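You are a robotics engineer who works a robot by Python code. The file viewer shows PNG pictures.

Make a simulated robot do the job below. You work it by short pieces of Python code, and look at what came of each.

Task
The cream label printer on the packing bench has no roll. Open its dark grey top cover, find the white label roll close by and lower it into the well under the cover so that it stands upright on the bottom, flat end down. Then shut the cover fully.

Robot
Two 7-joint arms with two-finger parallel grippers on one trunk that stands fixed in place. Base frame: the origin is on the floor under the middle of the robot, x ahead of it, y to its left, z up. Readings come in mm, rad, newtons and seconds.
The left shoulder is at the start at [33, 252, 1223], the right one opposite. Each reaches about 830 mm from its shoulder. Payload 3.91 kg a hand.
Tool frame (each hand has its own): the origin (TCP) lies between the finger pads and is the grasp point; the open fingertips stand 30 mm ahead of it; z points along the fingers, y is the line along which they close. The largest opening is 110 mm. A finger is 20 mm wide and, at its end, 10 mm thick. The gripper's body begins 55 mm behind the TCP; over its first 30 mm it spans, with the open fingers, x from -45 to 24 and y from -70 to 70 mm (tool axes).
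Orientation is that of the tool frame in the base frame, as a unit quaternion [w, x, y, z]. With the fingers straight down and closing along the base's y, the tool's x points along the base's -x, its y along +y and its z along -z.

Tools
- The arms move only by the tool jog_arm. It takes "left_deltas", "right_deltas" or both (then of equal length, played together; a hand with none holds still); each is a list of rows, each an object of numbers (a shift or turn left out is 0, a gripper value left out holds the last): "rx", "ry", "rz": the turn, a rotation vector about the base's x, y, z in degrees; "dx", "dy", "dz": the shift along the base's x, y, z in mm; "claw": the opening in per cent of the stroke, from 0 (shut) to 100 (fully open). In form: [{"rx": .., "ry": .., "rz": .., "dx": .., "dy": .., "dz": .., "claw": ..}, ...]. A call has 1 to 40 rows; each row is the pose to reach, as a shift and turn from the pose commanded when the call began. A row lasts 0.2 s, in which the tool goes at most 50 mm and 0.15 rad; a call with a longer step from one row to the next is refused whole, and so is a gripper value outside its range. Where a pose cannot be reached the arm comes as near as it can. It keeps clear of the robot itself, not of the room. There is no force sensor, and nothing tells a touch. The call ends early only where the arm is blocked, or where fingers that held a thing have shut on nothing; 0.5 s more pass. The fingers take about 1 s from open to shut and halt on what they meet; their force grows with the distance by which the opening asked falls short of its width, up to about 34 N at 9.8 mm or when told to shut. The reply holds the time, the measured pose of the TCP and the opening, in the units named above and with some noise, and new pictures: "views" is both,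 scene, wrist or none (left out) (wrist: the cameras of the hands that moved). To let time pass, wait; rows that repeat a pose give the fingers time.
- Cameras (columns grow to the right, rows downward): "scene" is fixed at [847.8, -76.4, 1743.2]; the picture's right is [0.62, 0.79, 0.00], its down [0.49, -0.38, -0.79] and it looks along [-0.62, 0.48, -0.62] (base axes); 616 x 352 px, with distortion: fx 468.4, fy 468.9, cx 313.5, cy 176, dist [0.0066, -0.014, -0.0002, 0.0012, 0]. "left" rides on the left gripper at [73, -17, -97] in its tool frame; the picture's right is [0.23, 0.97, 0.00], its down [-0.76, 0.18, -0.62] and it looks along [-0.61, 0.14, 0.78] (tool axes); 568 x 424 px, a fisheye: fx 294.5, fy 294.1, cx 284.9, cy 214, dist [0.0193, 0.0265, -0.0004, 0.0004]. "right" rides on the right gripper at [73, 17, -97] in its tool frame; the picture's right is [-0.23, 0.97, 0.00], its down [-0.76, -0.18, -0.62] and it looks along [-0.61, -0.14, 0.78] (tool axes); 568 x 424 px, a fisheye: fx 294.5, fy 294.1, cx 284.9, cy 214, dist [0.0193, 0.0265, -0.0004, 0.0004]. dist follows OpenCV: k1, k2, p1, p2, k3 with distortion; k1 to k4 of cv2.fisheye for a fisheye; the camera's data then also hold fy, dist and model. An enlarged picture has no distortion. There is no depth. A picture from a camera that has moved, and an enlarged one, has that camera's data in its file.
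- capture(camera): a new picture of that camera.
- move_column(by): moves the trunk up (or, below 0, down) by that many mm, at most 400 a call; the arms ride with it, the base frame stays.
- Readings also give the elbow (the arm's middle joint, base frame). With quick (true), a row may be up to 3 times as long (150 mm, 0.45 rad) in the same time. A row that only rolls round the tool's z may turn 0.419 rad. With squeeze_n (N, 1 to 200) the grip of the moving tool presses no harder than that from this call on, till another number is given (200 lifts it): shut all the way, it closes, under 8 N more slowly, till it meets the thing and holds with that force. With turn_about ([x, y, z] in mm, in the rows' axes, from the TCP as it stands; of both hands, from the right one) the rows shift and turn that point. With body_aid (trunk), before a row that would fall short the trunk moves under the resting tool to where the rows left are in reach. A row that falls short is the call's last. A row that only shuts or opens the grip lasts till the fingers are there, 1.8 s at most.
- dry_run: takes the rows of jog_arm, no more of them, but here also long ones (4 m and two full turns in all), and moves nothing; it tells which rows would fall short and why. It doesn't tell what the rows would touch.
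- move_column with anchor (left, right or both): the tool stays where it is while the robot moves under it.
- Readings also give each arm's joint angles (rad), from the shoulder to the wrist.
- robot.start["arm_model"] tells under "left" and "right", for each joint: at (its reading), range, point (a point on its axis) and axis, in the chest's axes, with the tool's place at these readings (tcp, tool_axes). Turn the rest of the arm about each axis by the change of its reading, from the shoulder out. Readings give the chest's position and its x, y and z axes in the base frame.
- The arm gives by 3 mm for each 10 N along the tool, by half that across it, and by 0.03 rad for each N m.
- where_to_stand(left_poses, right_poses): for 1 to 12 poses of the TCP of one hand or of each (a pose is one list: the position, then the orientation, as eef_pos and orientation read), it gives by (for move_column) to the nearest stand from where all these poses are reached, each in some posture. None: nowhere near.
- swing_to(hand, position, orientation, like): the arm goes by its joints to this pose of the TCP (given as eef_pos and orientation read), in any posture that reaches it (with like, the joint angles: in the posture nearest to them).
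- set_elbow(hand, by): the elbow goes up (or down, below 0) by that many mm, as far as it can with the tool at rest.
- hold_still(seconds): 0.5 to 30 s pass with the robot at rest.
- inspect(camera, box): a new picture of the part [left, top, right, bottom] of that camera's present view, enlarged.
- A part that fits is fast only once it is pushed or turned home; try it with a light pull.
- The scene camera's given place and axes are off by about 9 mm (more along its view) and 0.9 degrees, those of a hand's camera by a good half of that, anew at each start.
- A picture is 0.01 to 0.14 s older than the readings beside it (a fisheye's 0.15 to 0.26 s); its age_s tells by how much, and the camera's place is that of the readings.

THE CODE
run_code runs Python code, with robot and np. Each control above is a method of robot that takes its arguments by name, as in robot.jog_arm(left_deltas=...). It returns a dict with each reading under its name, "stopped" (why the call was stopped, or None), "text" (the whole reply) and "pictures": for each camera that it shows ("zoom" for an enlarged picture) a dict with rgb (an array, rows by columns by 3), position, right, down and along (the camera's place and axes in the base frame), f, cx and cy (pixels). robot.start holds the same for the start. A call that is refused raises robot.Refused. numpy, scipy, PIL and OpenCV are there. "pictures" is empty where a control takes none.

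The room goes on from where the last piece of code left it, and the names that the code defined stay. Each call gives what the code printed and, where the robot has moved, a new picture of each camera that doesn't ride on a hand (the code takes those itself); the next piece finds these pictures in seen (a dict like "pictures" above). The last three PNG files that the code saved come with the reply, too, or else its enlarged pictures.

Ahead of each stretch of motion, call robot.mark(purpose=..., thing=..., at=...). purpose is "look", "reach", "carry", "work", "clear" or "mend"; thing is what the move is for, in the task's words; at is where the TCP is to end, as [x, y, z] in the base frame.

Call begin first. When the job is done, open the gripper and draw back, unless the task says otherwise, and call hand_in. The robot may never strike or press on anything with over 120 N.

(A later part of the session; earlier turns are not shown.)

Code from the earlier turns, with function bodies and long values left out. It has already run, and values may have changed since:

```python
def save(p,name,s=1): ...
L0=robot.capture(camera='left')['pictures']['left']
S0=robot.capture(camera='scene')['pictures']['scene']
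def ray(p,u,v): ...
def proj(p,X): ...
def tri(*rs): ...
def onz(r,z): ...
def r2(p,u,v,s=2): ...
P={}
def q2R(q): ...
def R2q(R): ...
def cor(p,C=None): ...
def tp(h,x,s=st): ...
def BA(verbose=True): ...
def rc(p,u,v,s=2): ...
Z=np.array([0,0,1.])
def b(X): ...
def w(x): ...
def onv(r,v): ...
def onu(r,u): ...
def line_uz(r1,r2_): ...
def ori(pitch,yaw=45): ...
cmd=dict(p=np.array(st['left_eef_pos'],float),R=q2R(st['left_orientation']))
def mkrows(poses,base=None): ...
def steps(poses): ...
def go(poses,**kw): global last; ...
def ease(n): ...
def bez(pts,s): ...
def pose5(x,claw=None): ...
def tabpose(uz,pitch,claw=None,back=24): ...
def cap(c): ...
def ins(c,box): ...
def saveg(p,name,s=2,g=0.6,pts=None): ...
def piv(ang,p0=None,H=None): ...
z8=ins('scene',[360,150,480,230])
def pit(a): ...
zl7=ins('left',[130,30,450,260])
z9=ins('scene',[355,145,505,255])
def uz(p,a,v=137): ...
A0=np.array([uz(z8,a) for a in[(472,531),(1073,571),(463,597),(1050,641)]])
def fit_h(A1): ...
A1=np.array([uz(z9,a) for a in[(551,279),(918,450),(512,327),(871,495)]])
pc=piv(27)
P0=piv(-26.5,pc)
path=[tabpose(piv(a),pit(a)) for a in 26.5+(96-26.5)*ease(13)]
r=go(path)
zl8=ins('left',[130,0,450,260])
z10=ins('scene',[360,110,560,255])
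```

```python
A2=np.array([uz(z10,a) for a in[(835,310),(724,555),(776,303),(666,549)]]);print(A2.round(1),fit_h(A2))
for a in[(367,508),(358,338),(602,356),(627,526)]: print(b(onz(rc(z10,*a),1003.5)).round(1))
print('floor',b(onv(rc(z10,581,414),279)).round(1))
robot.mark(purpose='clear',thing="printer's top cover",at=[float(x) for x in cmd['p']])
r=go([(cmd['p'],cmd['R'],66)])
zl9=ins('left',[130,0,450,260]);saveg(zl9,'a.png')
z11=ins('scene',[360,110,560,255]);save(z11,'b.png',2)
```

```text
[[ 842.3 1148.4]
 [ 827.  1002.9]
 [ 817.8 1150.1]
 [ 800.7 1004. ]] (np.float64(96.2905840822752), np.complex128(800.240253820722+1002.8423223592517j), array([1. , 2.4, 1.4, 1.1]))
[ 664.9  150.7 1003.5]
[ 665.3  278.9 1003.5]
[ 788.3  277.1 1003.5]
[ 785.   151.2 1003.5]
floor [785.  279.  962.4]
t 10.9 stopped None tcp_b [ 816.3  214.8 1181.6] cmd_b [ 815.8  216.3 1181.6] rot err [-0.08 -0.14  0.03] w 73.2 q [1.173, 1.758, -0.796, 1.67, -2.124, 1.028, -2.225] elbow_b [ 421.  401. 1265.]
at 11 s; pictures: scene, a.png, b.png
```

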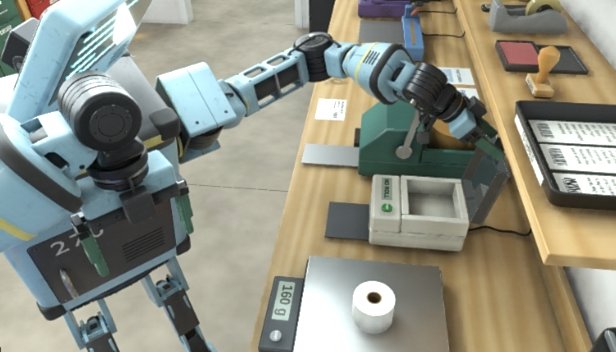

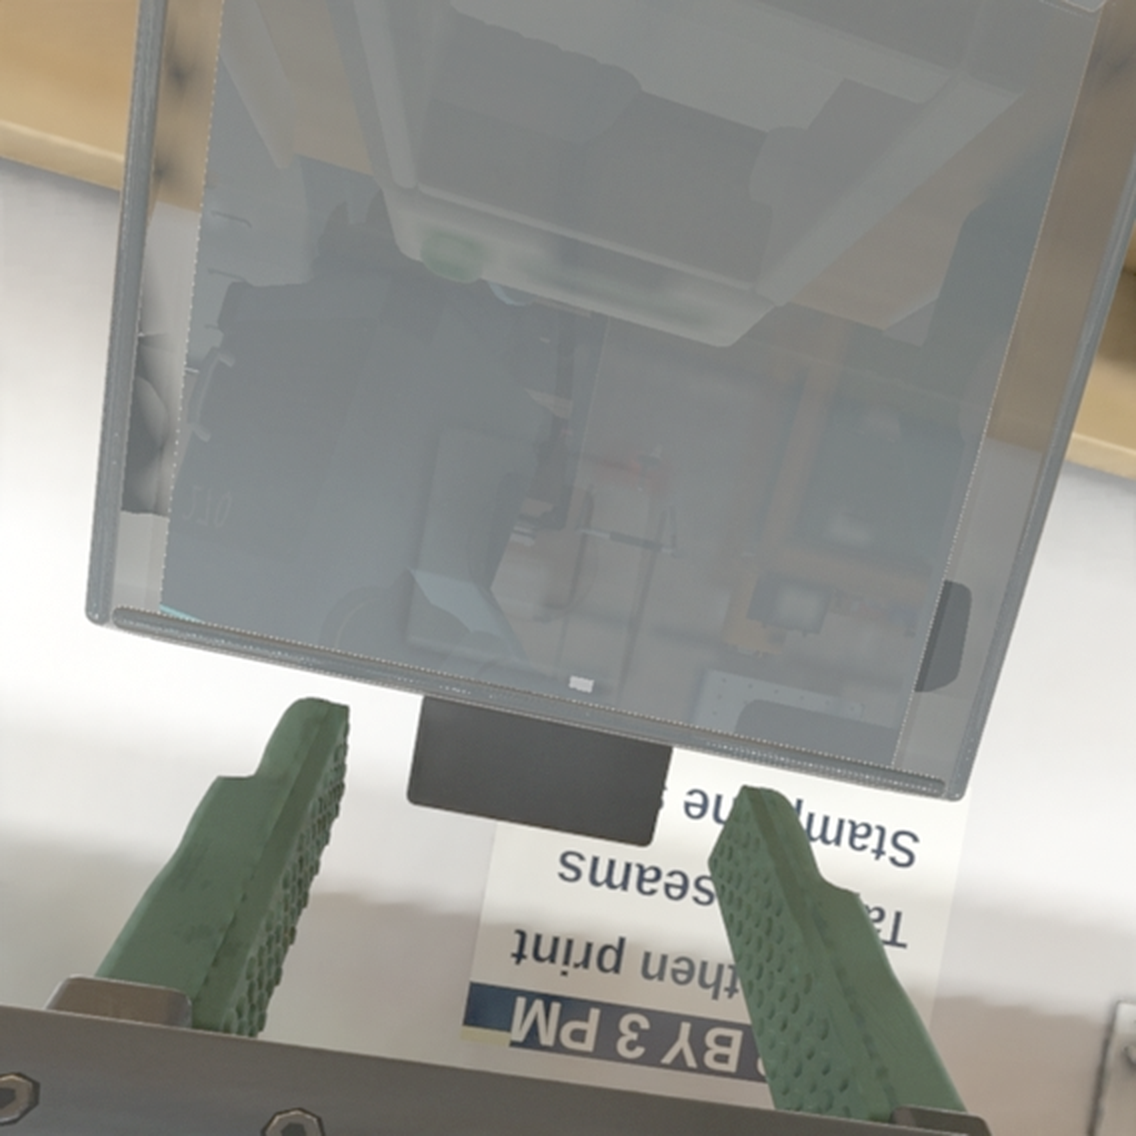

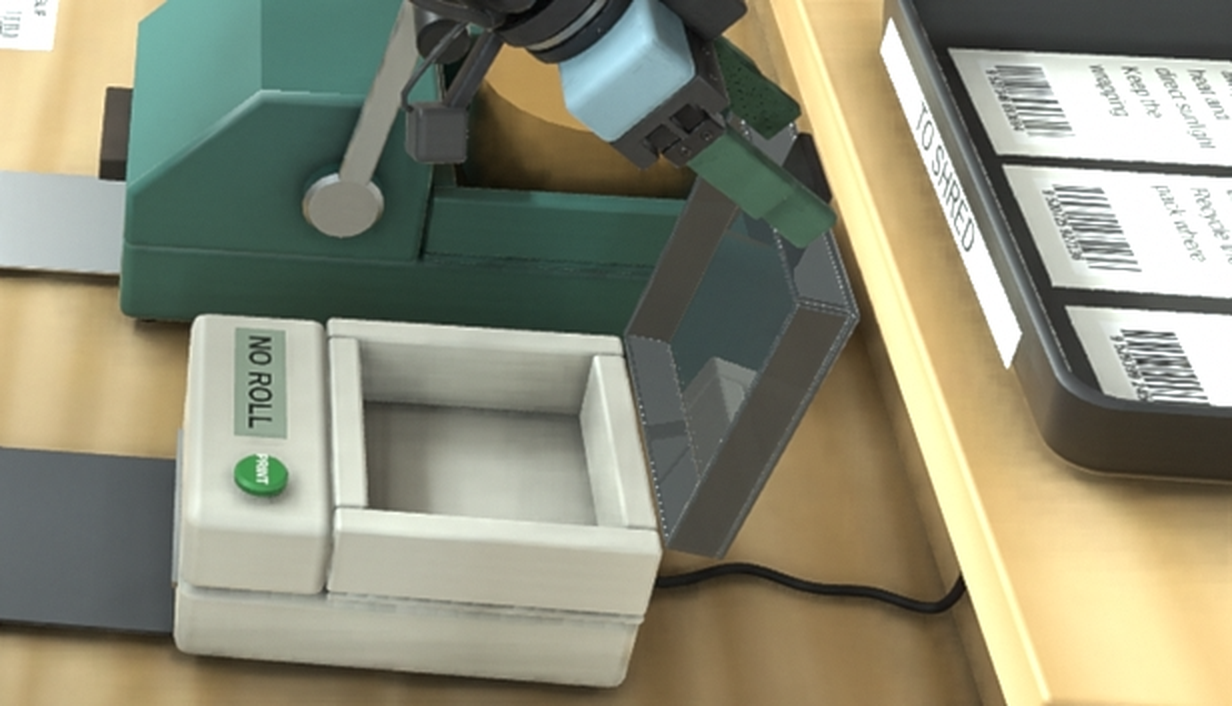

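```python
def shelfclear(path):
    out=[]
    for p in path:
        m=1e9
        for t in (60,100,150,190):
            x=b(p[0]-p[1][:,2]*t);m=min(m,np.hypot(max(758-x[0],0),max(1341-x[2],0)))
        out.append(int(m))
    return out
R70=ori(70)
G=w([589.8,-93.5,993.3])-R70[:,2]*14
s0=list(b(cmd['p']))+[pit(96),45];s1=list(b(G)+[0,0,55])+[70,45]
path=[pose5(bez([s0,[690,216,1215,42,45],[585,-93.5,1190,70,45],s1],s),66+34*np.clip((s-.1)*2,0,1)) for s in ease(15)]
print(steps(path),shelfclear(path))
PL=G+w([725-589.8,215.6+93.5,961.5-948.7])
d=robot.dry_run(left_deltas=mkrows(path+[(G,R70),(G+Z*80,R70),(PL+Z*65,R70),(PL,R70)]))['text'];print(d)
if 'every row is in reach' in d and steps(path)[0]<50:
    robot.mark(purpose='reach',thing='white label roll',at=[float(x) for x in G])
    r=go(path);r_c=r
    zl10=ins('left',[130,0,450,260]);saveg(zl10,'a.png',g=1.3)
    z12=ins('scene',[310,240,440,345]);save(z12,'b.png',2)
```

```text
(np.float64(53.72536972001267), 0.07836322590669381) [92, 98, 104, 113, 128, 145, 165, 187, 206, 223, 235, 245, 251, 256, 258]
every row is in reach
at 11 s; pictures: scene
```

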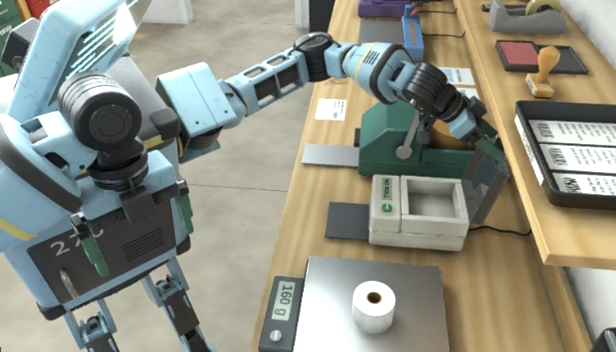

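```python
path=[pose5(bez([s0,[690,216,1215,42,45],[585,-93.5,1190,70,45],s1],s),66+34*np.clip((s-.1)*2,0,1)) for s in ease(17)]
print(steps(path))
robot.mark(purpose='reach',thing='white label roll',at=[float(x) for x in G])
r=go(path);r_c=r
zl10=ins('left',[130,0,450,260])
circ=lambda c,z,R=40:[w([c[0]+R*np.cos(a),c[1]+R*np.sin(a),z]) for a in np.linspace(0,2*np.pi,24,endpoint=False)]
saveg(zl10,'a.png',g=1.3,pts=circ([589.8,-94.3],1008.3)+circ([589.8,-94.3],948.7)+[P['roll']])
z12=ins('scene',[310,240,440,345]);save(z12,'b.png',2)
```

```text
(np.float64(47.447620331537316), 0.06921068478363054)
t 14.8 stopped None tcp_b [ 585.9  -94.  1061.5] cmd_b [ 585.   -93.5 1061.5] rot err [-0.01 -0.08  0.26] w 110.1 q [1.6, 1.025, -1.211, 1.967, -1.988, 1.787, -1.511] elbow_b [ 528.  208. 1186.]
at 15 s; pictures: scene, a.png, b.png
```

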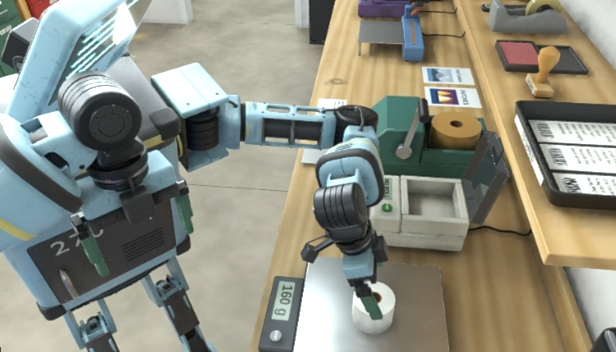

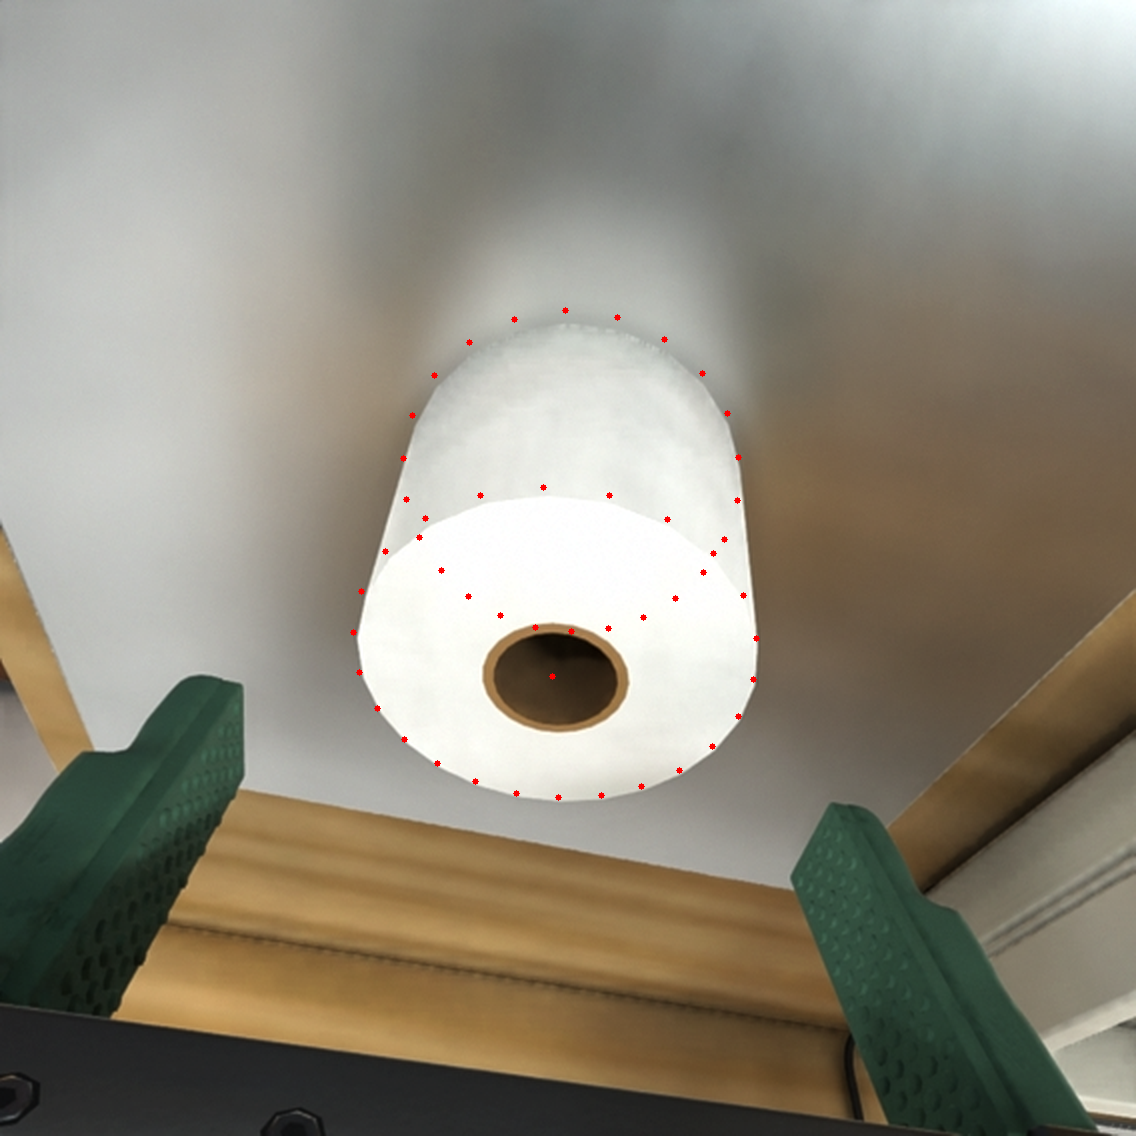

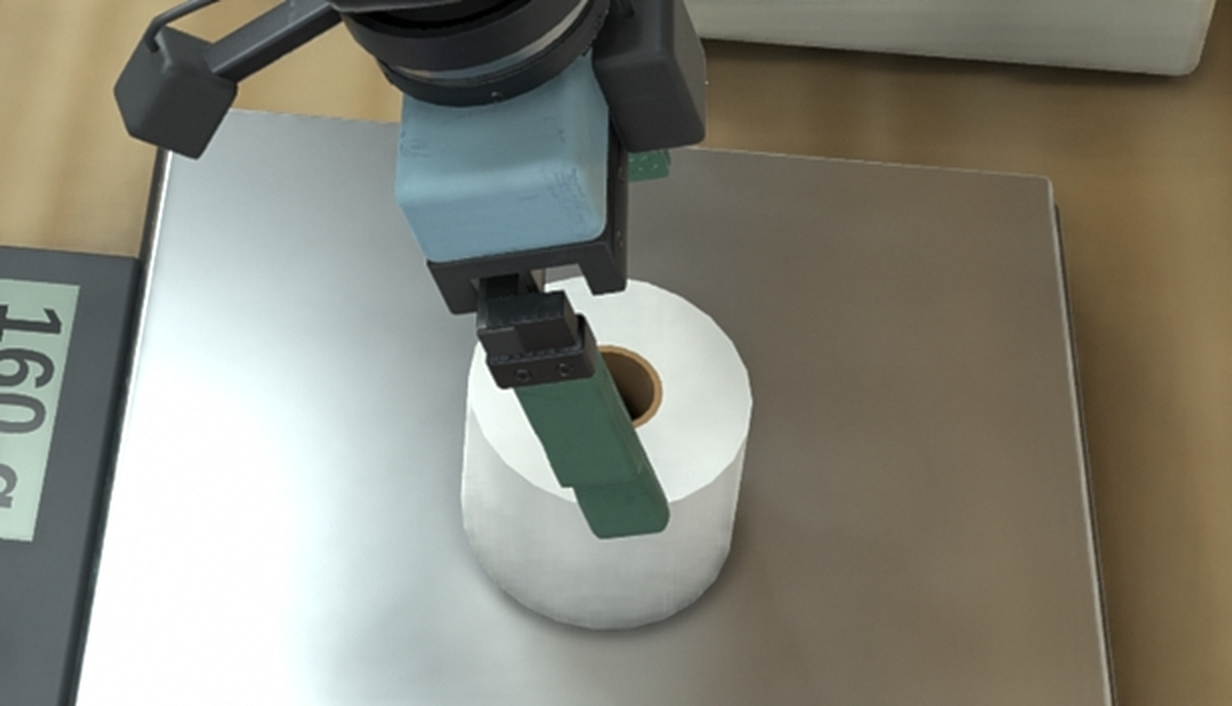

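```python
p_=cmd['p'].copy()
path=[(p_+(G-p_)*s,R70,100-10*s) for s in ease(5)]+[(G,R70,0)]
r=go(path,squeeze_n=18);r_d=r
zl11=ins('left',[130,0,450,260]);saveg(zl11,'a.png',g=1.3,pts=circ([589.8,-94.3],1008.3)+circ([589.8,-94.3],948.7)+[P['roll']])
# tape dispenser corners, for clearance of the forearm
for n,a,c in [('front-right top',(722,291),(1003,160)),('slope top right',(777,261),(1073,249)),('front-right bottom',(718,345),(966,140))]:
    x=tri(rc(S0,*a),rc(L0,*c));print(n,b(x[0]).round(),np.round(x[1],1))
x=tri(rc(S0,849,236),rc(L0,1068,441));print('lever',b(x[0]).round())
print(r['chest position'])
```

```text
t 17.2 stopped None tcp_b [ 584.7  -94.7 1006.7] cmd_b [ 585.   -93.5 1006.5] rot err [-0.01 -0.08  0.26] w 79.6 q [1.501, 1.028, -1.258, 1.962, -2.079, 1.684, -1.487] elbow_b [ 523.  212. 1164.]
front-right top [ 537.  389. 1011.] [12.2 12.2]
slope top right [ 613.  416. 1052.] [6. 6.]
front-right bottom [543. 402. 919.] [1.5 1.5]
lever [ 690.  322. 1158.]
[12.6, -0.4, 1228.7]
at 17 s; pictures: scene, a.png
```

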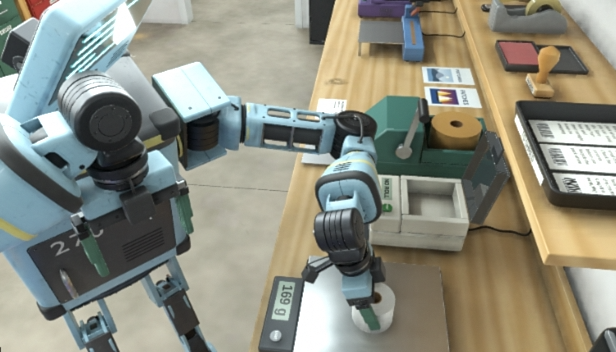

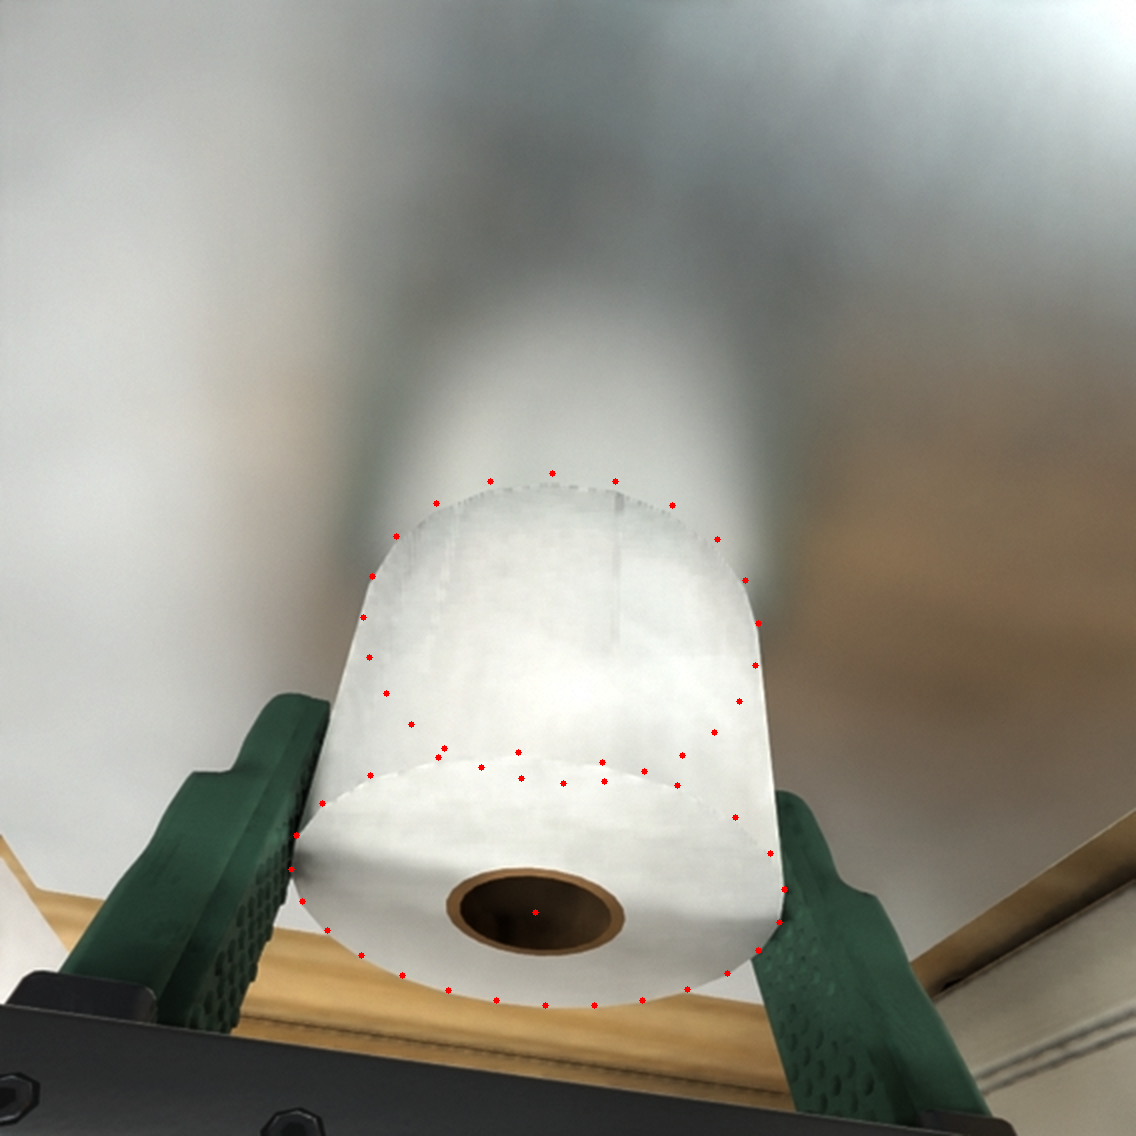

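```python
s0=list(b(cmd['p']))+[70,45];s1=list(b(PL)+[0,0,62])+[70,45]
path=[pose5(bez([s0,[585,-93.5,1125,70,45],[712,190,1125,70,45],s1],s)) for s in ease(16)]
print(steps(path),shelfclear(path));print([tuple((b(p[0])+[5,0,-58]).round().astype(int).tolist()) for p in path])
robot.mark(purpose='carry',thing='white label roll',at=[float(x) for x in PL])
r=go(path);r_e=r
off=b(r['left_eef_pos'])-b(r_d['left_eef_pos']);c=np.array([589.8,-94.3])+off[:2]
well=[w([u,v,1003.5]) for u in(665.5,784) for v in(152,279)]
zl12=ins('left',[130,0,450,260]);saveg(zl12,'a.png',g=1.3,pts=circ(c,1008.3+off[2])+circ(c,948.7+off[2])+circ(c,961.5)+well)
z13=ins('scene',[330,90,530,255]);save(z13,'b.png',2)
```

```text
(np.float64(45.30424524301734), 0.0) [282, 276, 266, 254, 238, 221, 202, 182, 164, 149, 137, 131, 128, 129, 130, 130]
[(590, -93, 952), (591, -92, 963), (593, -87, 978), (598, -75, 996), (607, -55, 1013), (620, -26, 1028), (636, 11, 1039), (655, 51, 1047), (673, 93, 1050), (690, 131, 1049), (703, 163, 1046), (714, 187, 1040), (720, 202, 1034), (724, 211, 1029), (725, 215, 1025), (725, 216, 1023)]
t 20.7 stopped None tcp_b [ 721.5  215.6 1080.8] cmd_b [ 720.2  215.6 1081.3] rot err [-0.1  -0.05  0.14] w 79.6 q [1.574, 1.747, -1.243, 1.737, -1.763, 1.379, -2.337] elbow_b [ 417.  412. 1243.]
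at 21 s; pictures: scene, a.png, b.png
```

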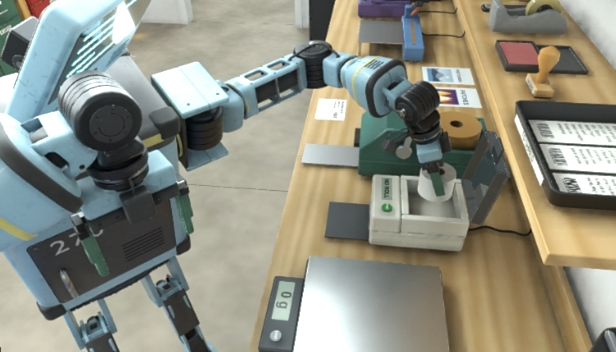

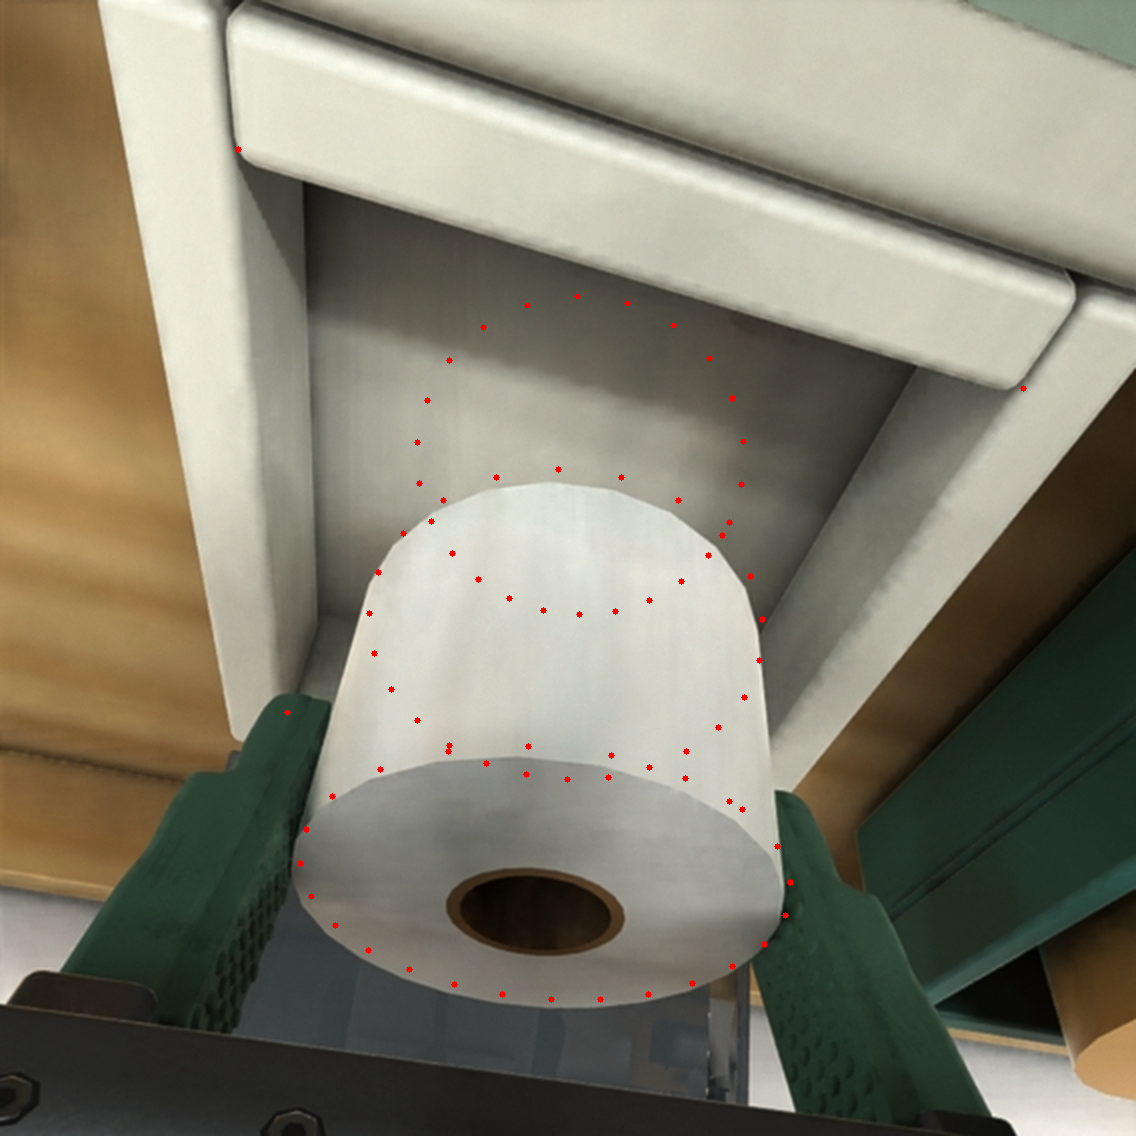

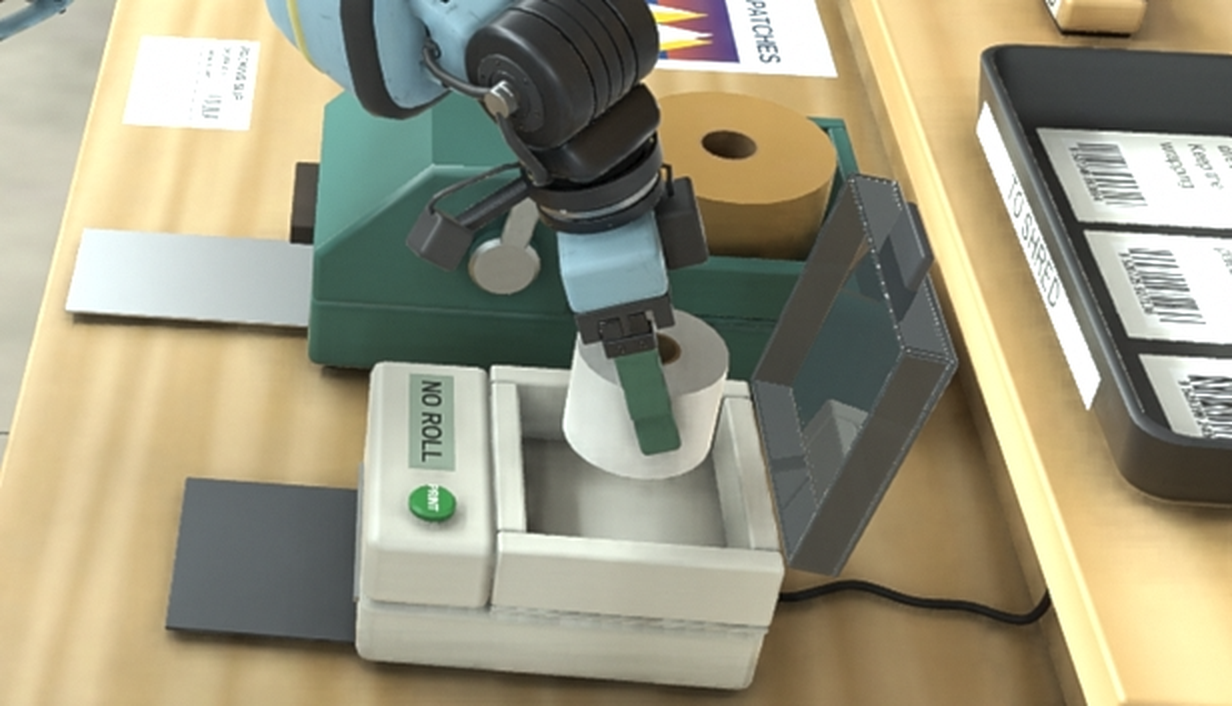

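```python
print('floor',b(onv(rc(zl12,310,400),152.3)).round(1),b(onv(rc(zl12,840,497),278.7)).round(1),b(onu(rc(zl12,320,617),783.5)).round(1))
p_=cmd['p'].copy();T=PL-Z*0.8
r=go([(p_+(T-p_)*s,R70) for s in ease(7)]);r_f=r
zl13=ins('left',[130,0,450,260]);saveg(zl13,'a.png',g=1.3)
z14=ins('scene',[330,90,530,255]);save(z14,'b.png',2)
```

```text
floor [719.6 152.3 967.8] [712.6 278.7 962.5] [783.5 152.6 965.9]
t 22.5 stopped None tcp_b [ 720.3  214.7 1017.4] cmd_b [ 720.2  215.6 1018.5] rot err [-0.12 -0.04  0.25] w 79.6 q [1.478, 1.745, -1.351, 1.74, -1.798, 1.182, -2.283] elbow_b [ 421.  409. 1241.]
at 23 s; pictures: scene, a.png, b.png
```

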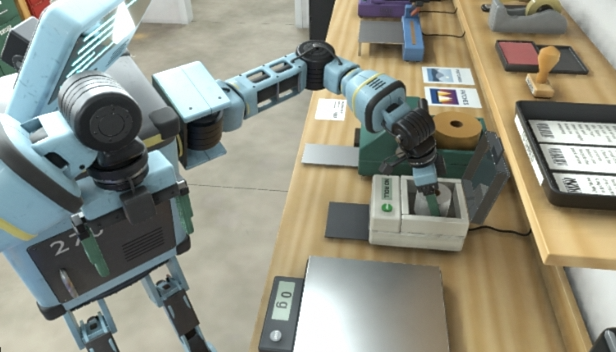

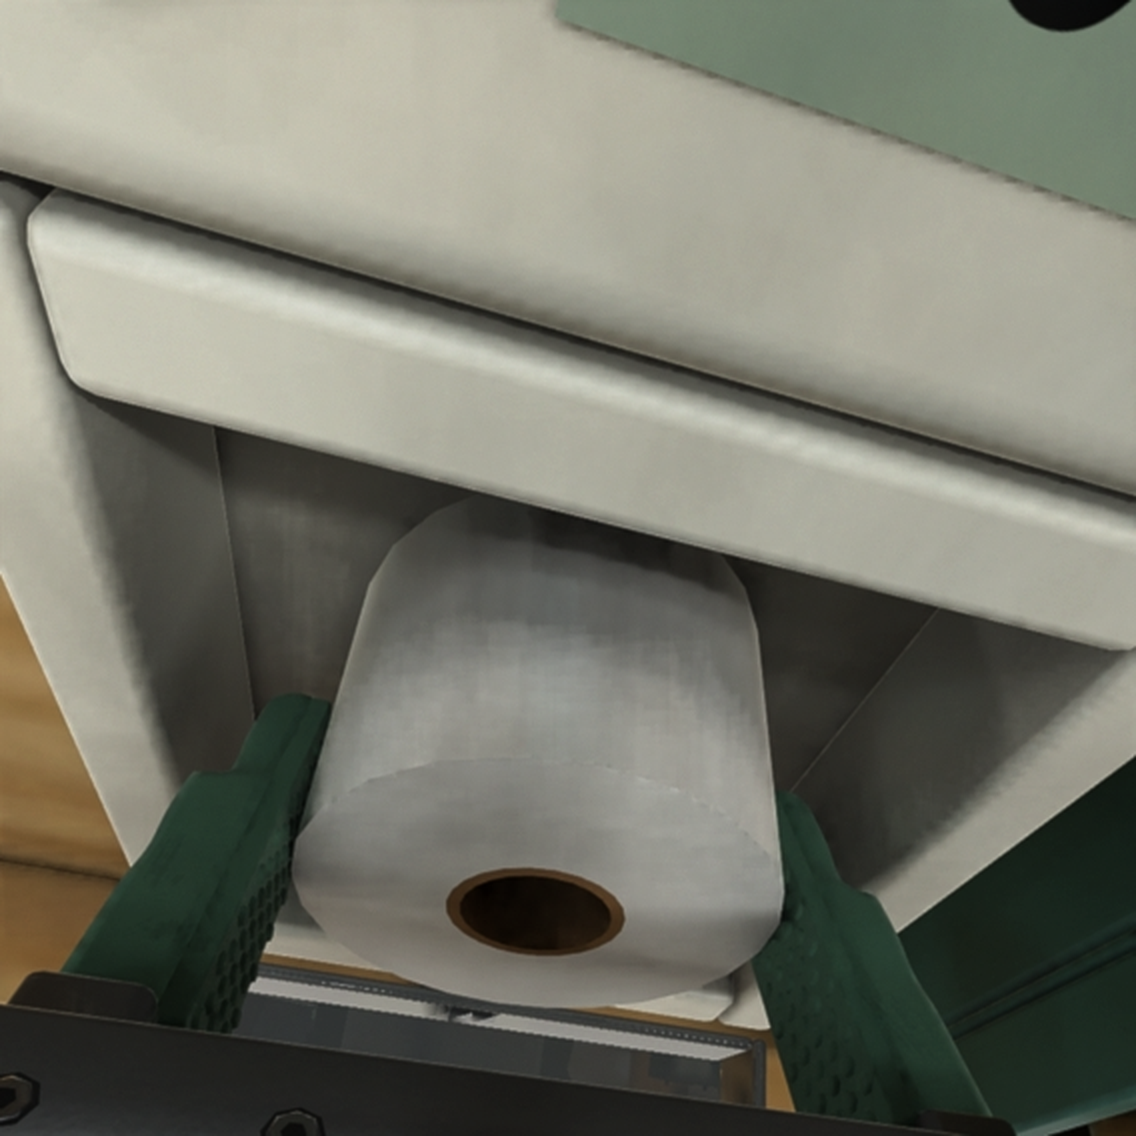

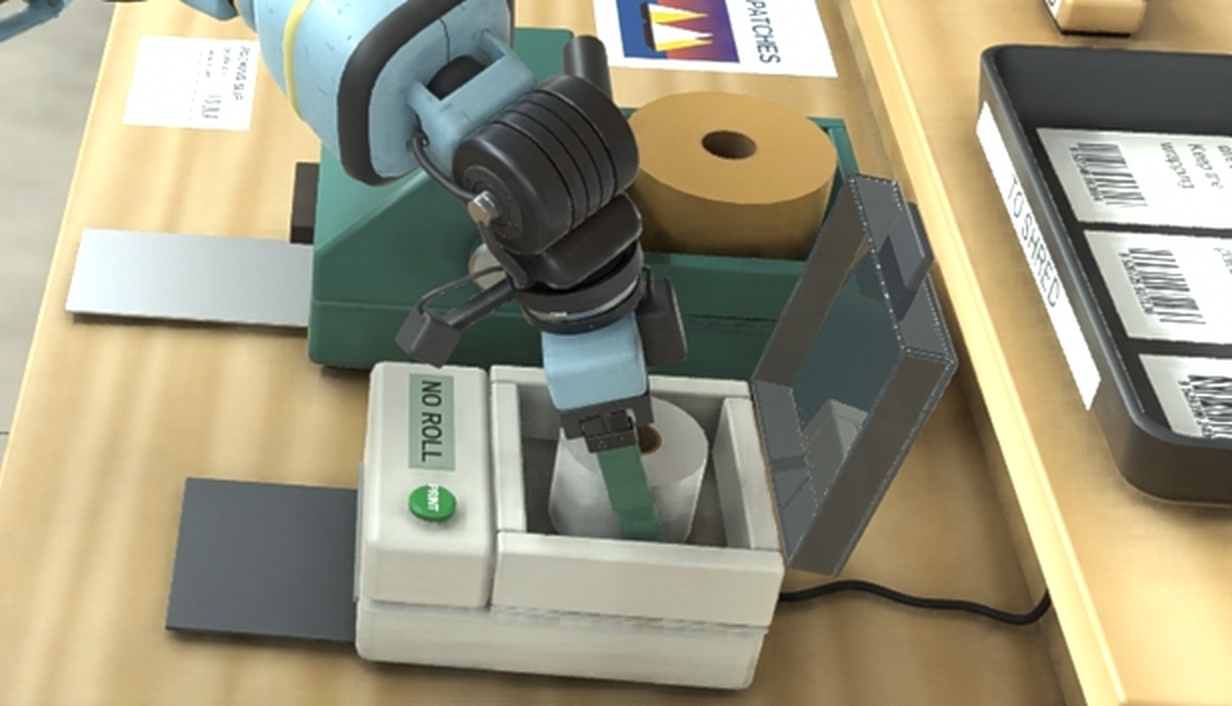

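```python
def line_vz(*rs):
    A=np.zeros((2,2));bb=np.zeros(2)
    for o,d in rs:
        o=b(o)[1:];d=b(d)[1:];d/=np.linalg.norm(d);M=np.eye(2)-np.outer(d,d);A+=M;bb+=M@o
    return np.linalg.solve(A,bb).round(1)
print('left floor line',line_vz(rc(zl13,865,698),rc(z10,480,409)),line_vz(rc(zl13,865,698),rc(zl12,840,497)))
print('right floor line',line_vz(rc(zl13,233,570),rc(zl12,310,400)))
print(b(onv(rc(zl13,233,570),152.)).round(1),b(onv(rc(zl13,865,698),278.)).round(1))
print('rim',b(onz(rc(zl13,70,385),1003.5)).round(1),b(onz(rc(zl13,1128,652),1003.5)).round(1),b(onz(rc(zl12,240,155),1003.5)).round(1),b(onz(rc(zl12,1014,390),1003.5)).round(1))
x=tri(rc(zl13,536,914),rc(z14,643,439));print('roll top',b(x[0]).round(1),x[1])
A3=np.array([uz(z14,a) for a in[(958,364),(836,575),(902,349),(787,567)]]);print(A3.round(1),fit_h(A3))
print('tab',uz(z14,(933,256),190.7),uz(z14,(922,255),190.7),uz(z14,(917,206),240.6),uz(z14,(906,203),240.6))
print([ (a,piv(a,np.array([630.4,1018.6])).round(1)) for a in (99,100,101)])
```

```text
left floor line [277.4 962.5] [281.3 956.7]
right floor line [150.1 958.7]
[717.1 152.  963.9] [715.3 278.  961.6]
rim [ 663.9  153.  1003.5] [ 663.8  275.4 1003.5] [ 666.1  152.3 1003.5] [ 666.2  277.9 1003.5]
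roll top [ 730.   216.4 1017.9] [1.0583812403091089, 1.0583812403089567]
[[ 852.9 1145.6]
 [ 825.9 1001.5]
 [ 825.3 1152.5]
 [ 800.1 1004.7]] (np.float64(100.23306265052965), np.complex128(800.3679695751805+1003.9018746606023j), array([2.9, 1.5, 2.7, 1.2]))
tab [ 845.73222315 1170.44563338] [ 840.4320483  1170.66445837] [ 848.19505547 1166.67910846] [ 842.39449622 1168.13355629]
[(99, array([ 844. , 1171.5])), (100, array([ 847. , 1170.7])), (101, array([ 849.9, 1169.9]))]
at 23 s; pictures: none, as the robot has not moved
```

```python
robot.mark(purpose='clear',thing='white label roll',at=[float(x) for x in cmd['p']])
r=go([(cmd['p'],cmd['R'],86)])
zl14=ins('left',[130,0,450,260]);saveg(zl14,'a.png',g=1.0)
pv0=b(cmd['p']+cmd['R'][:,2]*24);pe=piv(100);print(pv0,pe)
ctrl=[[pv0[0],pv0[2],70],[pv0[0],1120,62],[760,1215,37],[pe[0],pe[1],pit(100)]]
path=[]
for s in ease(14):
    x=bez(ctrl,s);path.append(tabpose(x[:2],x[2],86-24*np.clip((x[1]-1060)/90,0,1)))
print(steps(path),shelfclear(path))
def outline(poly,n=40):
    poly=np.array(poly,float);return np.concatenate([np.linspace(a,c,n) for a,c in zip(poly,np.roll(poly,-1,0))])
hand=outline([(10,30),(-10,30),(-10,-55),(-48,-55),(-48,-190),(48,-190),(90,-97),(24,-55),(10,-55)])
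lid=outline([piv(100,np.array(c)) for c in[(650.5,1004.5),(650.5,1030.7),(800,1030.7),(800,1004.5)]],100)
for p in path:
    h=np.array([b(p[0]+p[1]@[x,0,z])[[0,2]] for x,z in hand]);print(b(p[0]).round(),round(p[2]),np.linalg.norm(h[:,None]-lid[None],axis=2).min().round(1))
print(robot.dry_run(left_deltas=mkrows(path+[tabpose(piv(a),pit(a)) for a in np.linspace(100,0,12)]))['text'])
```

```text
t 23.1 stopped None tcp_b [ 720.3  214.8 1017.5] cmd_b [ 720.2  215.6 1018.5] rot err [-0.12 -0.04  0.25] w 94.4 q [1.478, 1.745, -1.351, 1.74, -1.798, 1.182, -2.283] elbow_b [ 421.  409. 1241.]
[728.42020143 215.6        995.90307379] [ 846.02939296 1164.24487539]
(np.float64(28.189900172789272), 0.08186807328223743) [173, 165, 155, 147, 143, 136, 128, 116, 105, 98, 95, 90, 87, 87]
[ 720.  216. 1024.] 86 64.1
[ 720.  216. 1039.] 86 63.9
[ 720.  216. 1060.] 86 66.7
[ 722.  216. 1087.] 85 68.9
[ 725.  216. 1115.] 77 69.3
[ 731.  216. 1142.] 70 67.0
[ 740.  216. 1164.] 63 61.1
[ 752.  216. 1181.] 62 51.5
[ 766.  216. 1191.] 62 42.0
[ 783.  216. 1194.] 62 31.7
[ 799.  216. 1191.] 62 17.5
[ 813.  216. 1186.] 62 6.5
[ 823.  216. 1181.] 62 3.4
[ 827.  216. 1179.] 62 1.9
every row is in reach
at 23 s; pictures: scene, a.png
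```

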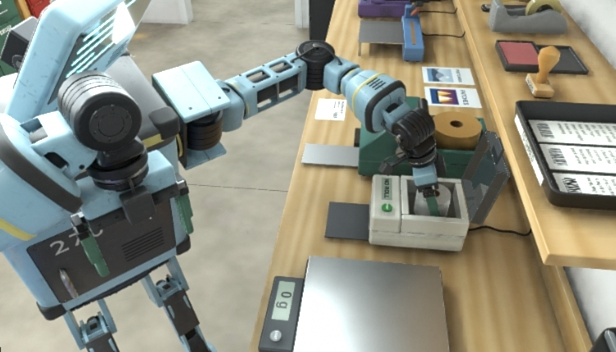

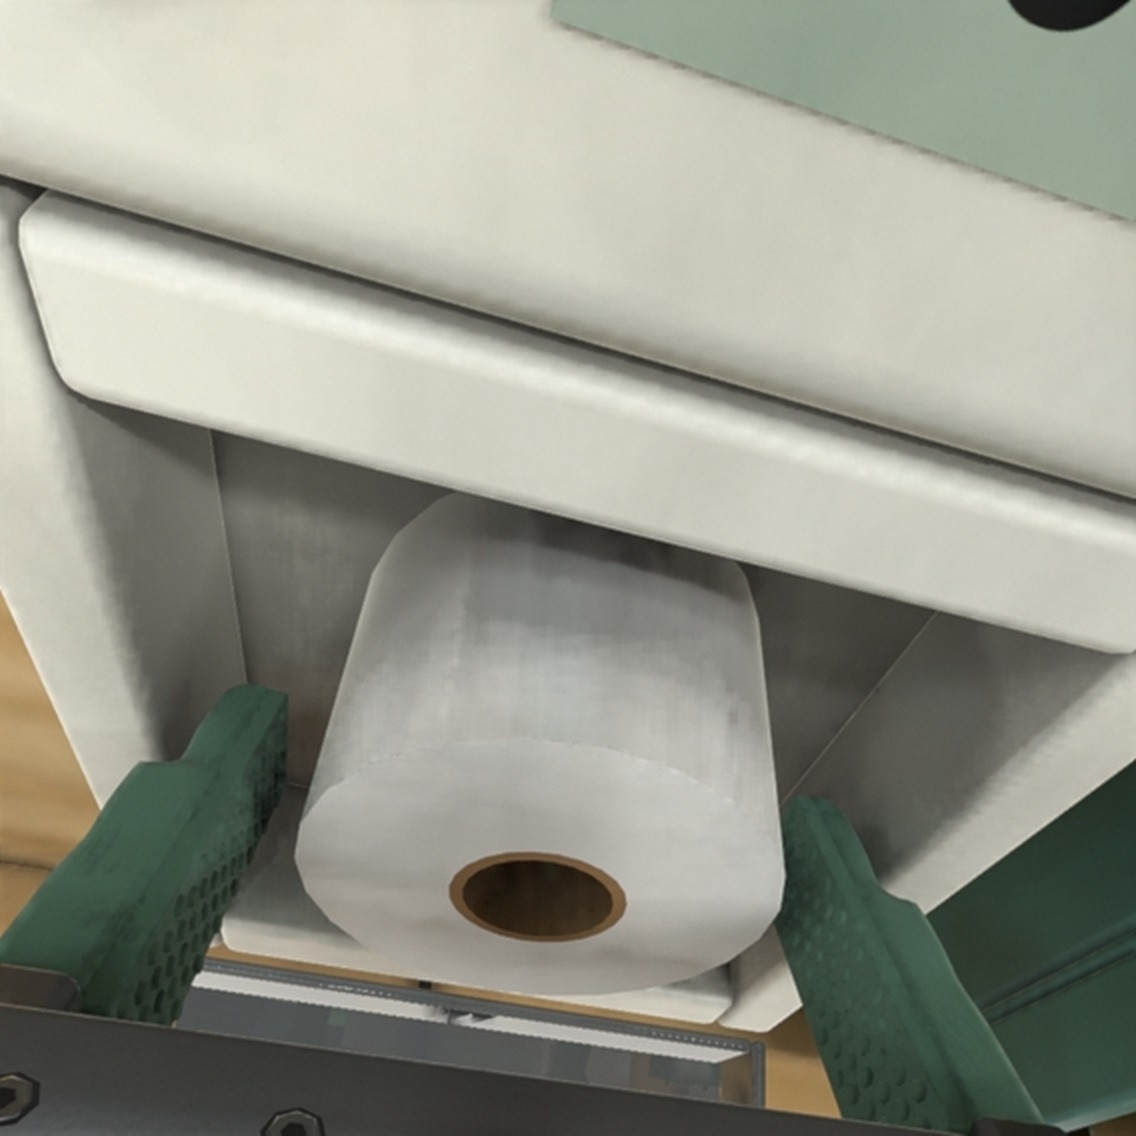

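```python
ctrl=[[pv0[0],pv0[2],70],[pv0[0],1120,62],[770,1222,37],[pe[0],pe[1],pit(100)]]
path=[]
for s in ease(14):
    x=bez(ctrl,s);path.append(tabpose(x[:2],x[2],86-24*np.clip((x[1]-1060)/90,0,1)))
print(steps(path),shelfclear(path))
robot.mark(purpose='reach',thing="tab of the printer's top cover",at=[float(x) for x in path[-1][0]])
r=go(path)
zl15=ins('left',[130,0,450,260]);saveg(zl15,'a.png',pts=[w([*piv(100,np.array([u,1015.6]))[:1],v,piv(100,np.array([u,1015.6]))[1]]) for u in(630.4,650.5) for v in(190.7,240.6)])
z15=ins('scene',[360,110,560,255]);save(z15,'b.png',2)
```

```text
(np.float64(28.900023843769425), 0.08186807328223743) [173, 165, 155, 146, 140, 132, 124, 110, 100, 94, 92, 88, 87, 87]
t 26.4 stopped None tcp_b [ 825.9  215.7 1177.4] cmd_b [ 827.   216.3 1178.8] rot err [0.14 0.11 0.19] w 69.3 q [1.545, 1.686, -1.098, 1.627, -2.18, 1.079, -2.288] elbow_b [ 432.  397. 1241.]
at 26 s; pictures: scene, a.png, b.png
```

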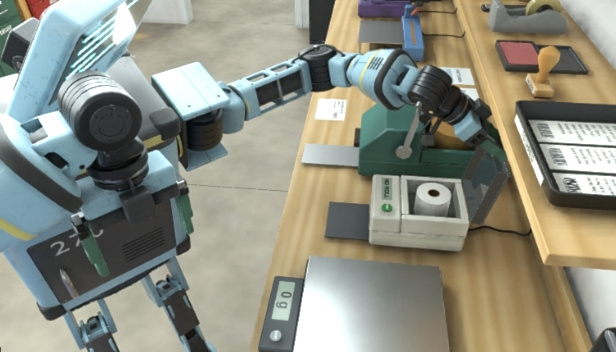

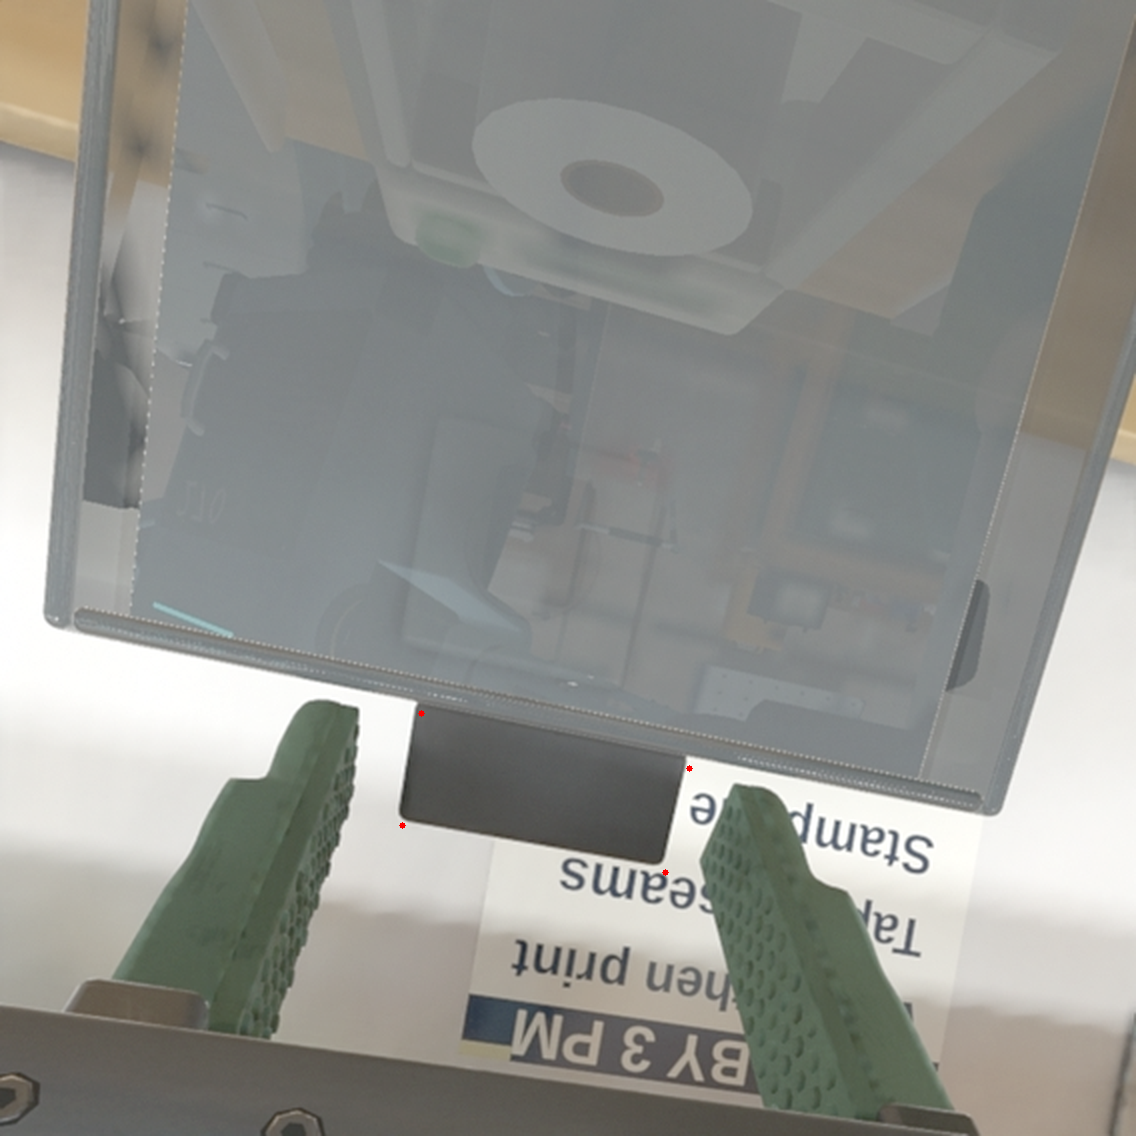

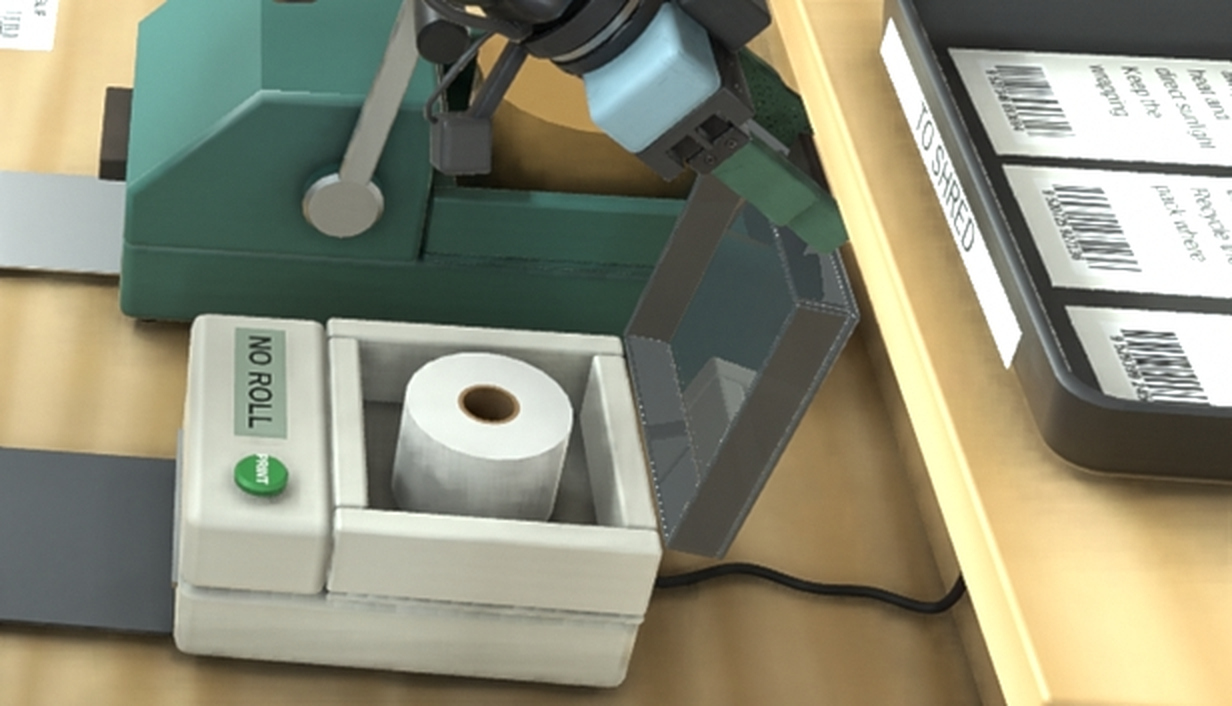

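```python
path=[(cmd['p'],cmd['R'],0)]+[tabpose(piv(a),pit(a)) for a in 100-100.2*ease(17)]
print(steps(path))
robot.mark(purpose='work',thing="printer's top cover (shut it)",at=[float(x) for x in path[-1][0]])
r=go(path,squeeze_n=10)
zl16=ins('left',[150,50,430,240]);saveg(zl16,'a.png')
z16=ins('scene',[360,150,480,230]);save(z16,'b.png',2)
```

```text
(np.float64(25.14002460455982), 0.01946900972703821)
t 31.8 stopped None tcp_b [ 621.8  215.6 1039.5] cmd_b [ 621.5  216.3 1036.6] rot err [-0.05 -1.07  0.06] w 50.0 q [1.559, 2.068, -1.538, 2.342, -2.351, 1.052, -1.787] elbow_b [ 331.  460. 1258.]
at 32 s; pictures: scene, a.png, b.png
```

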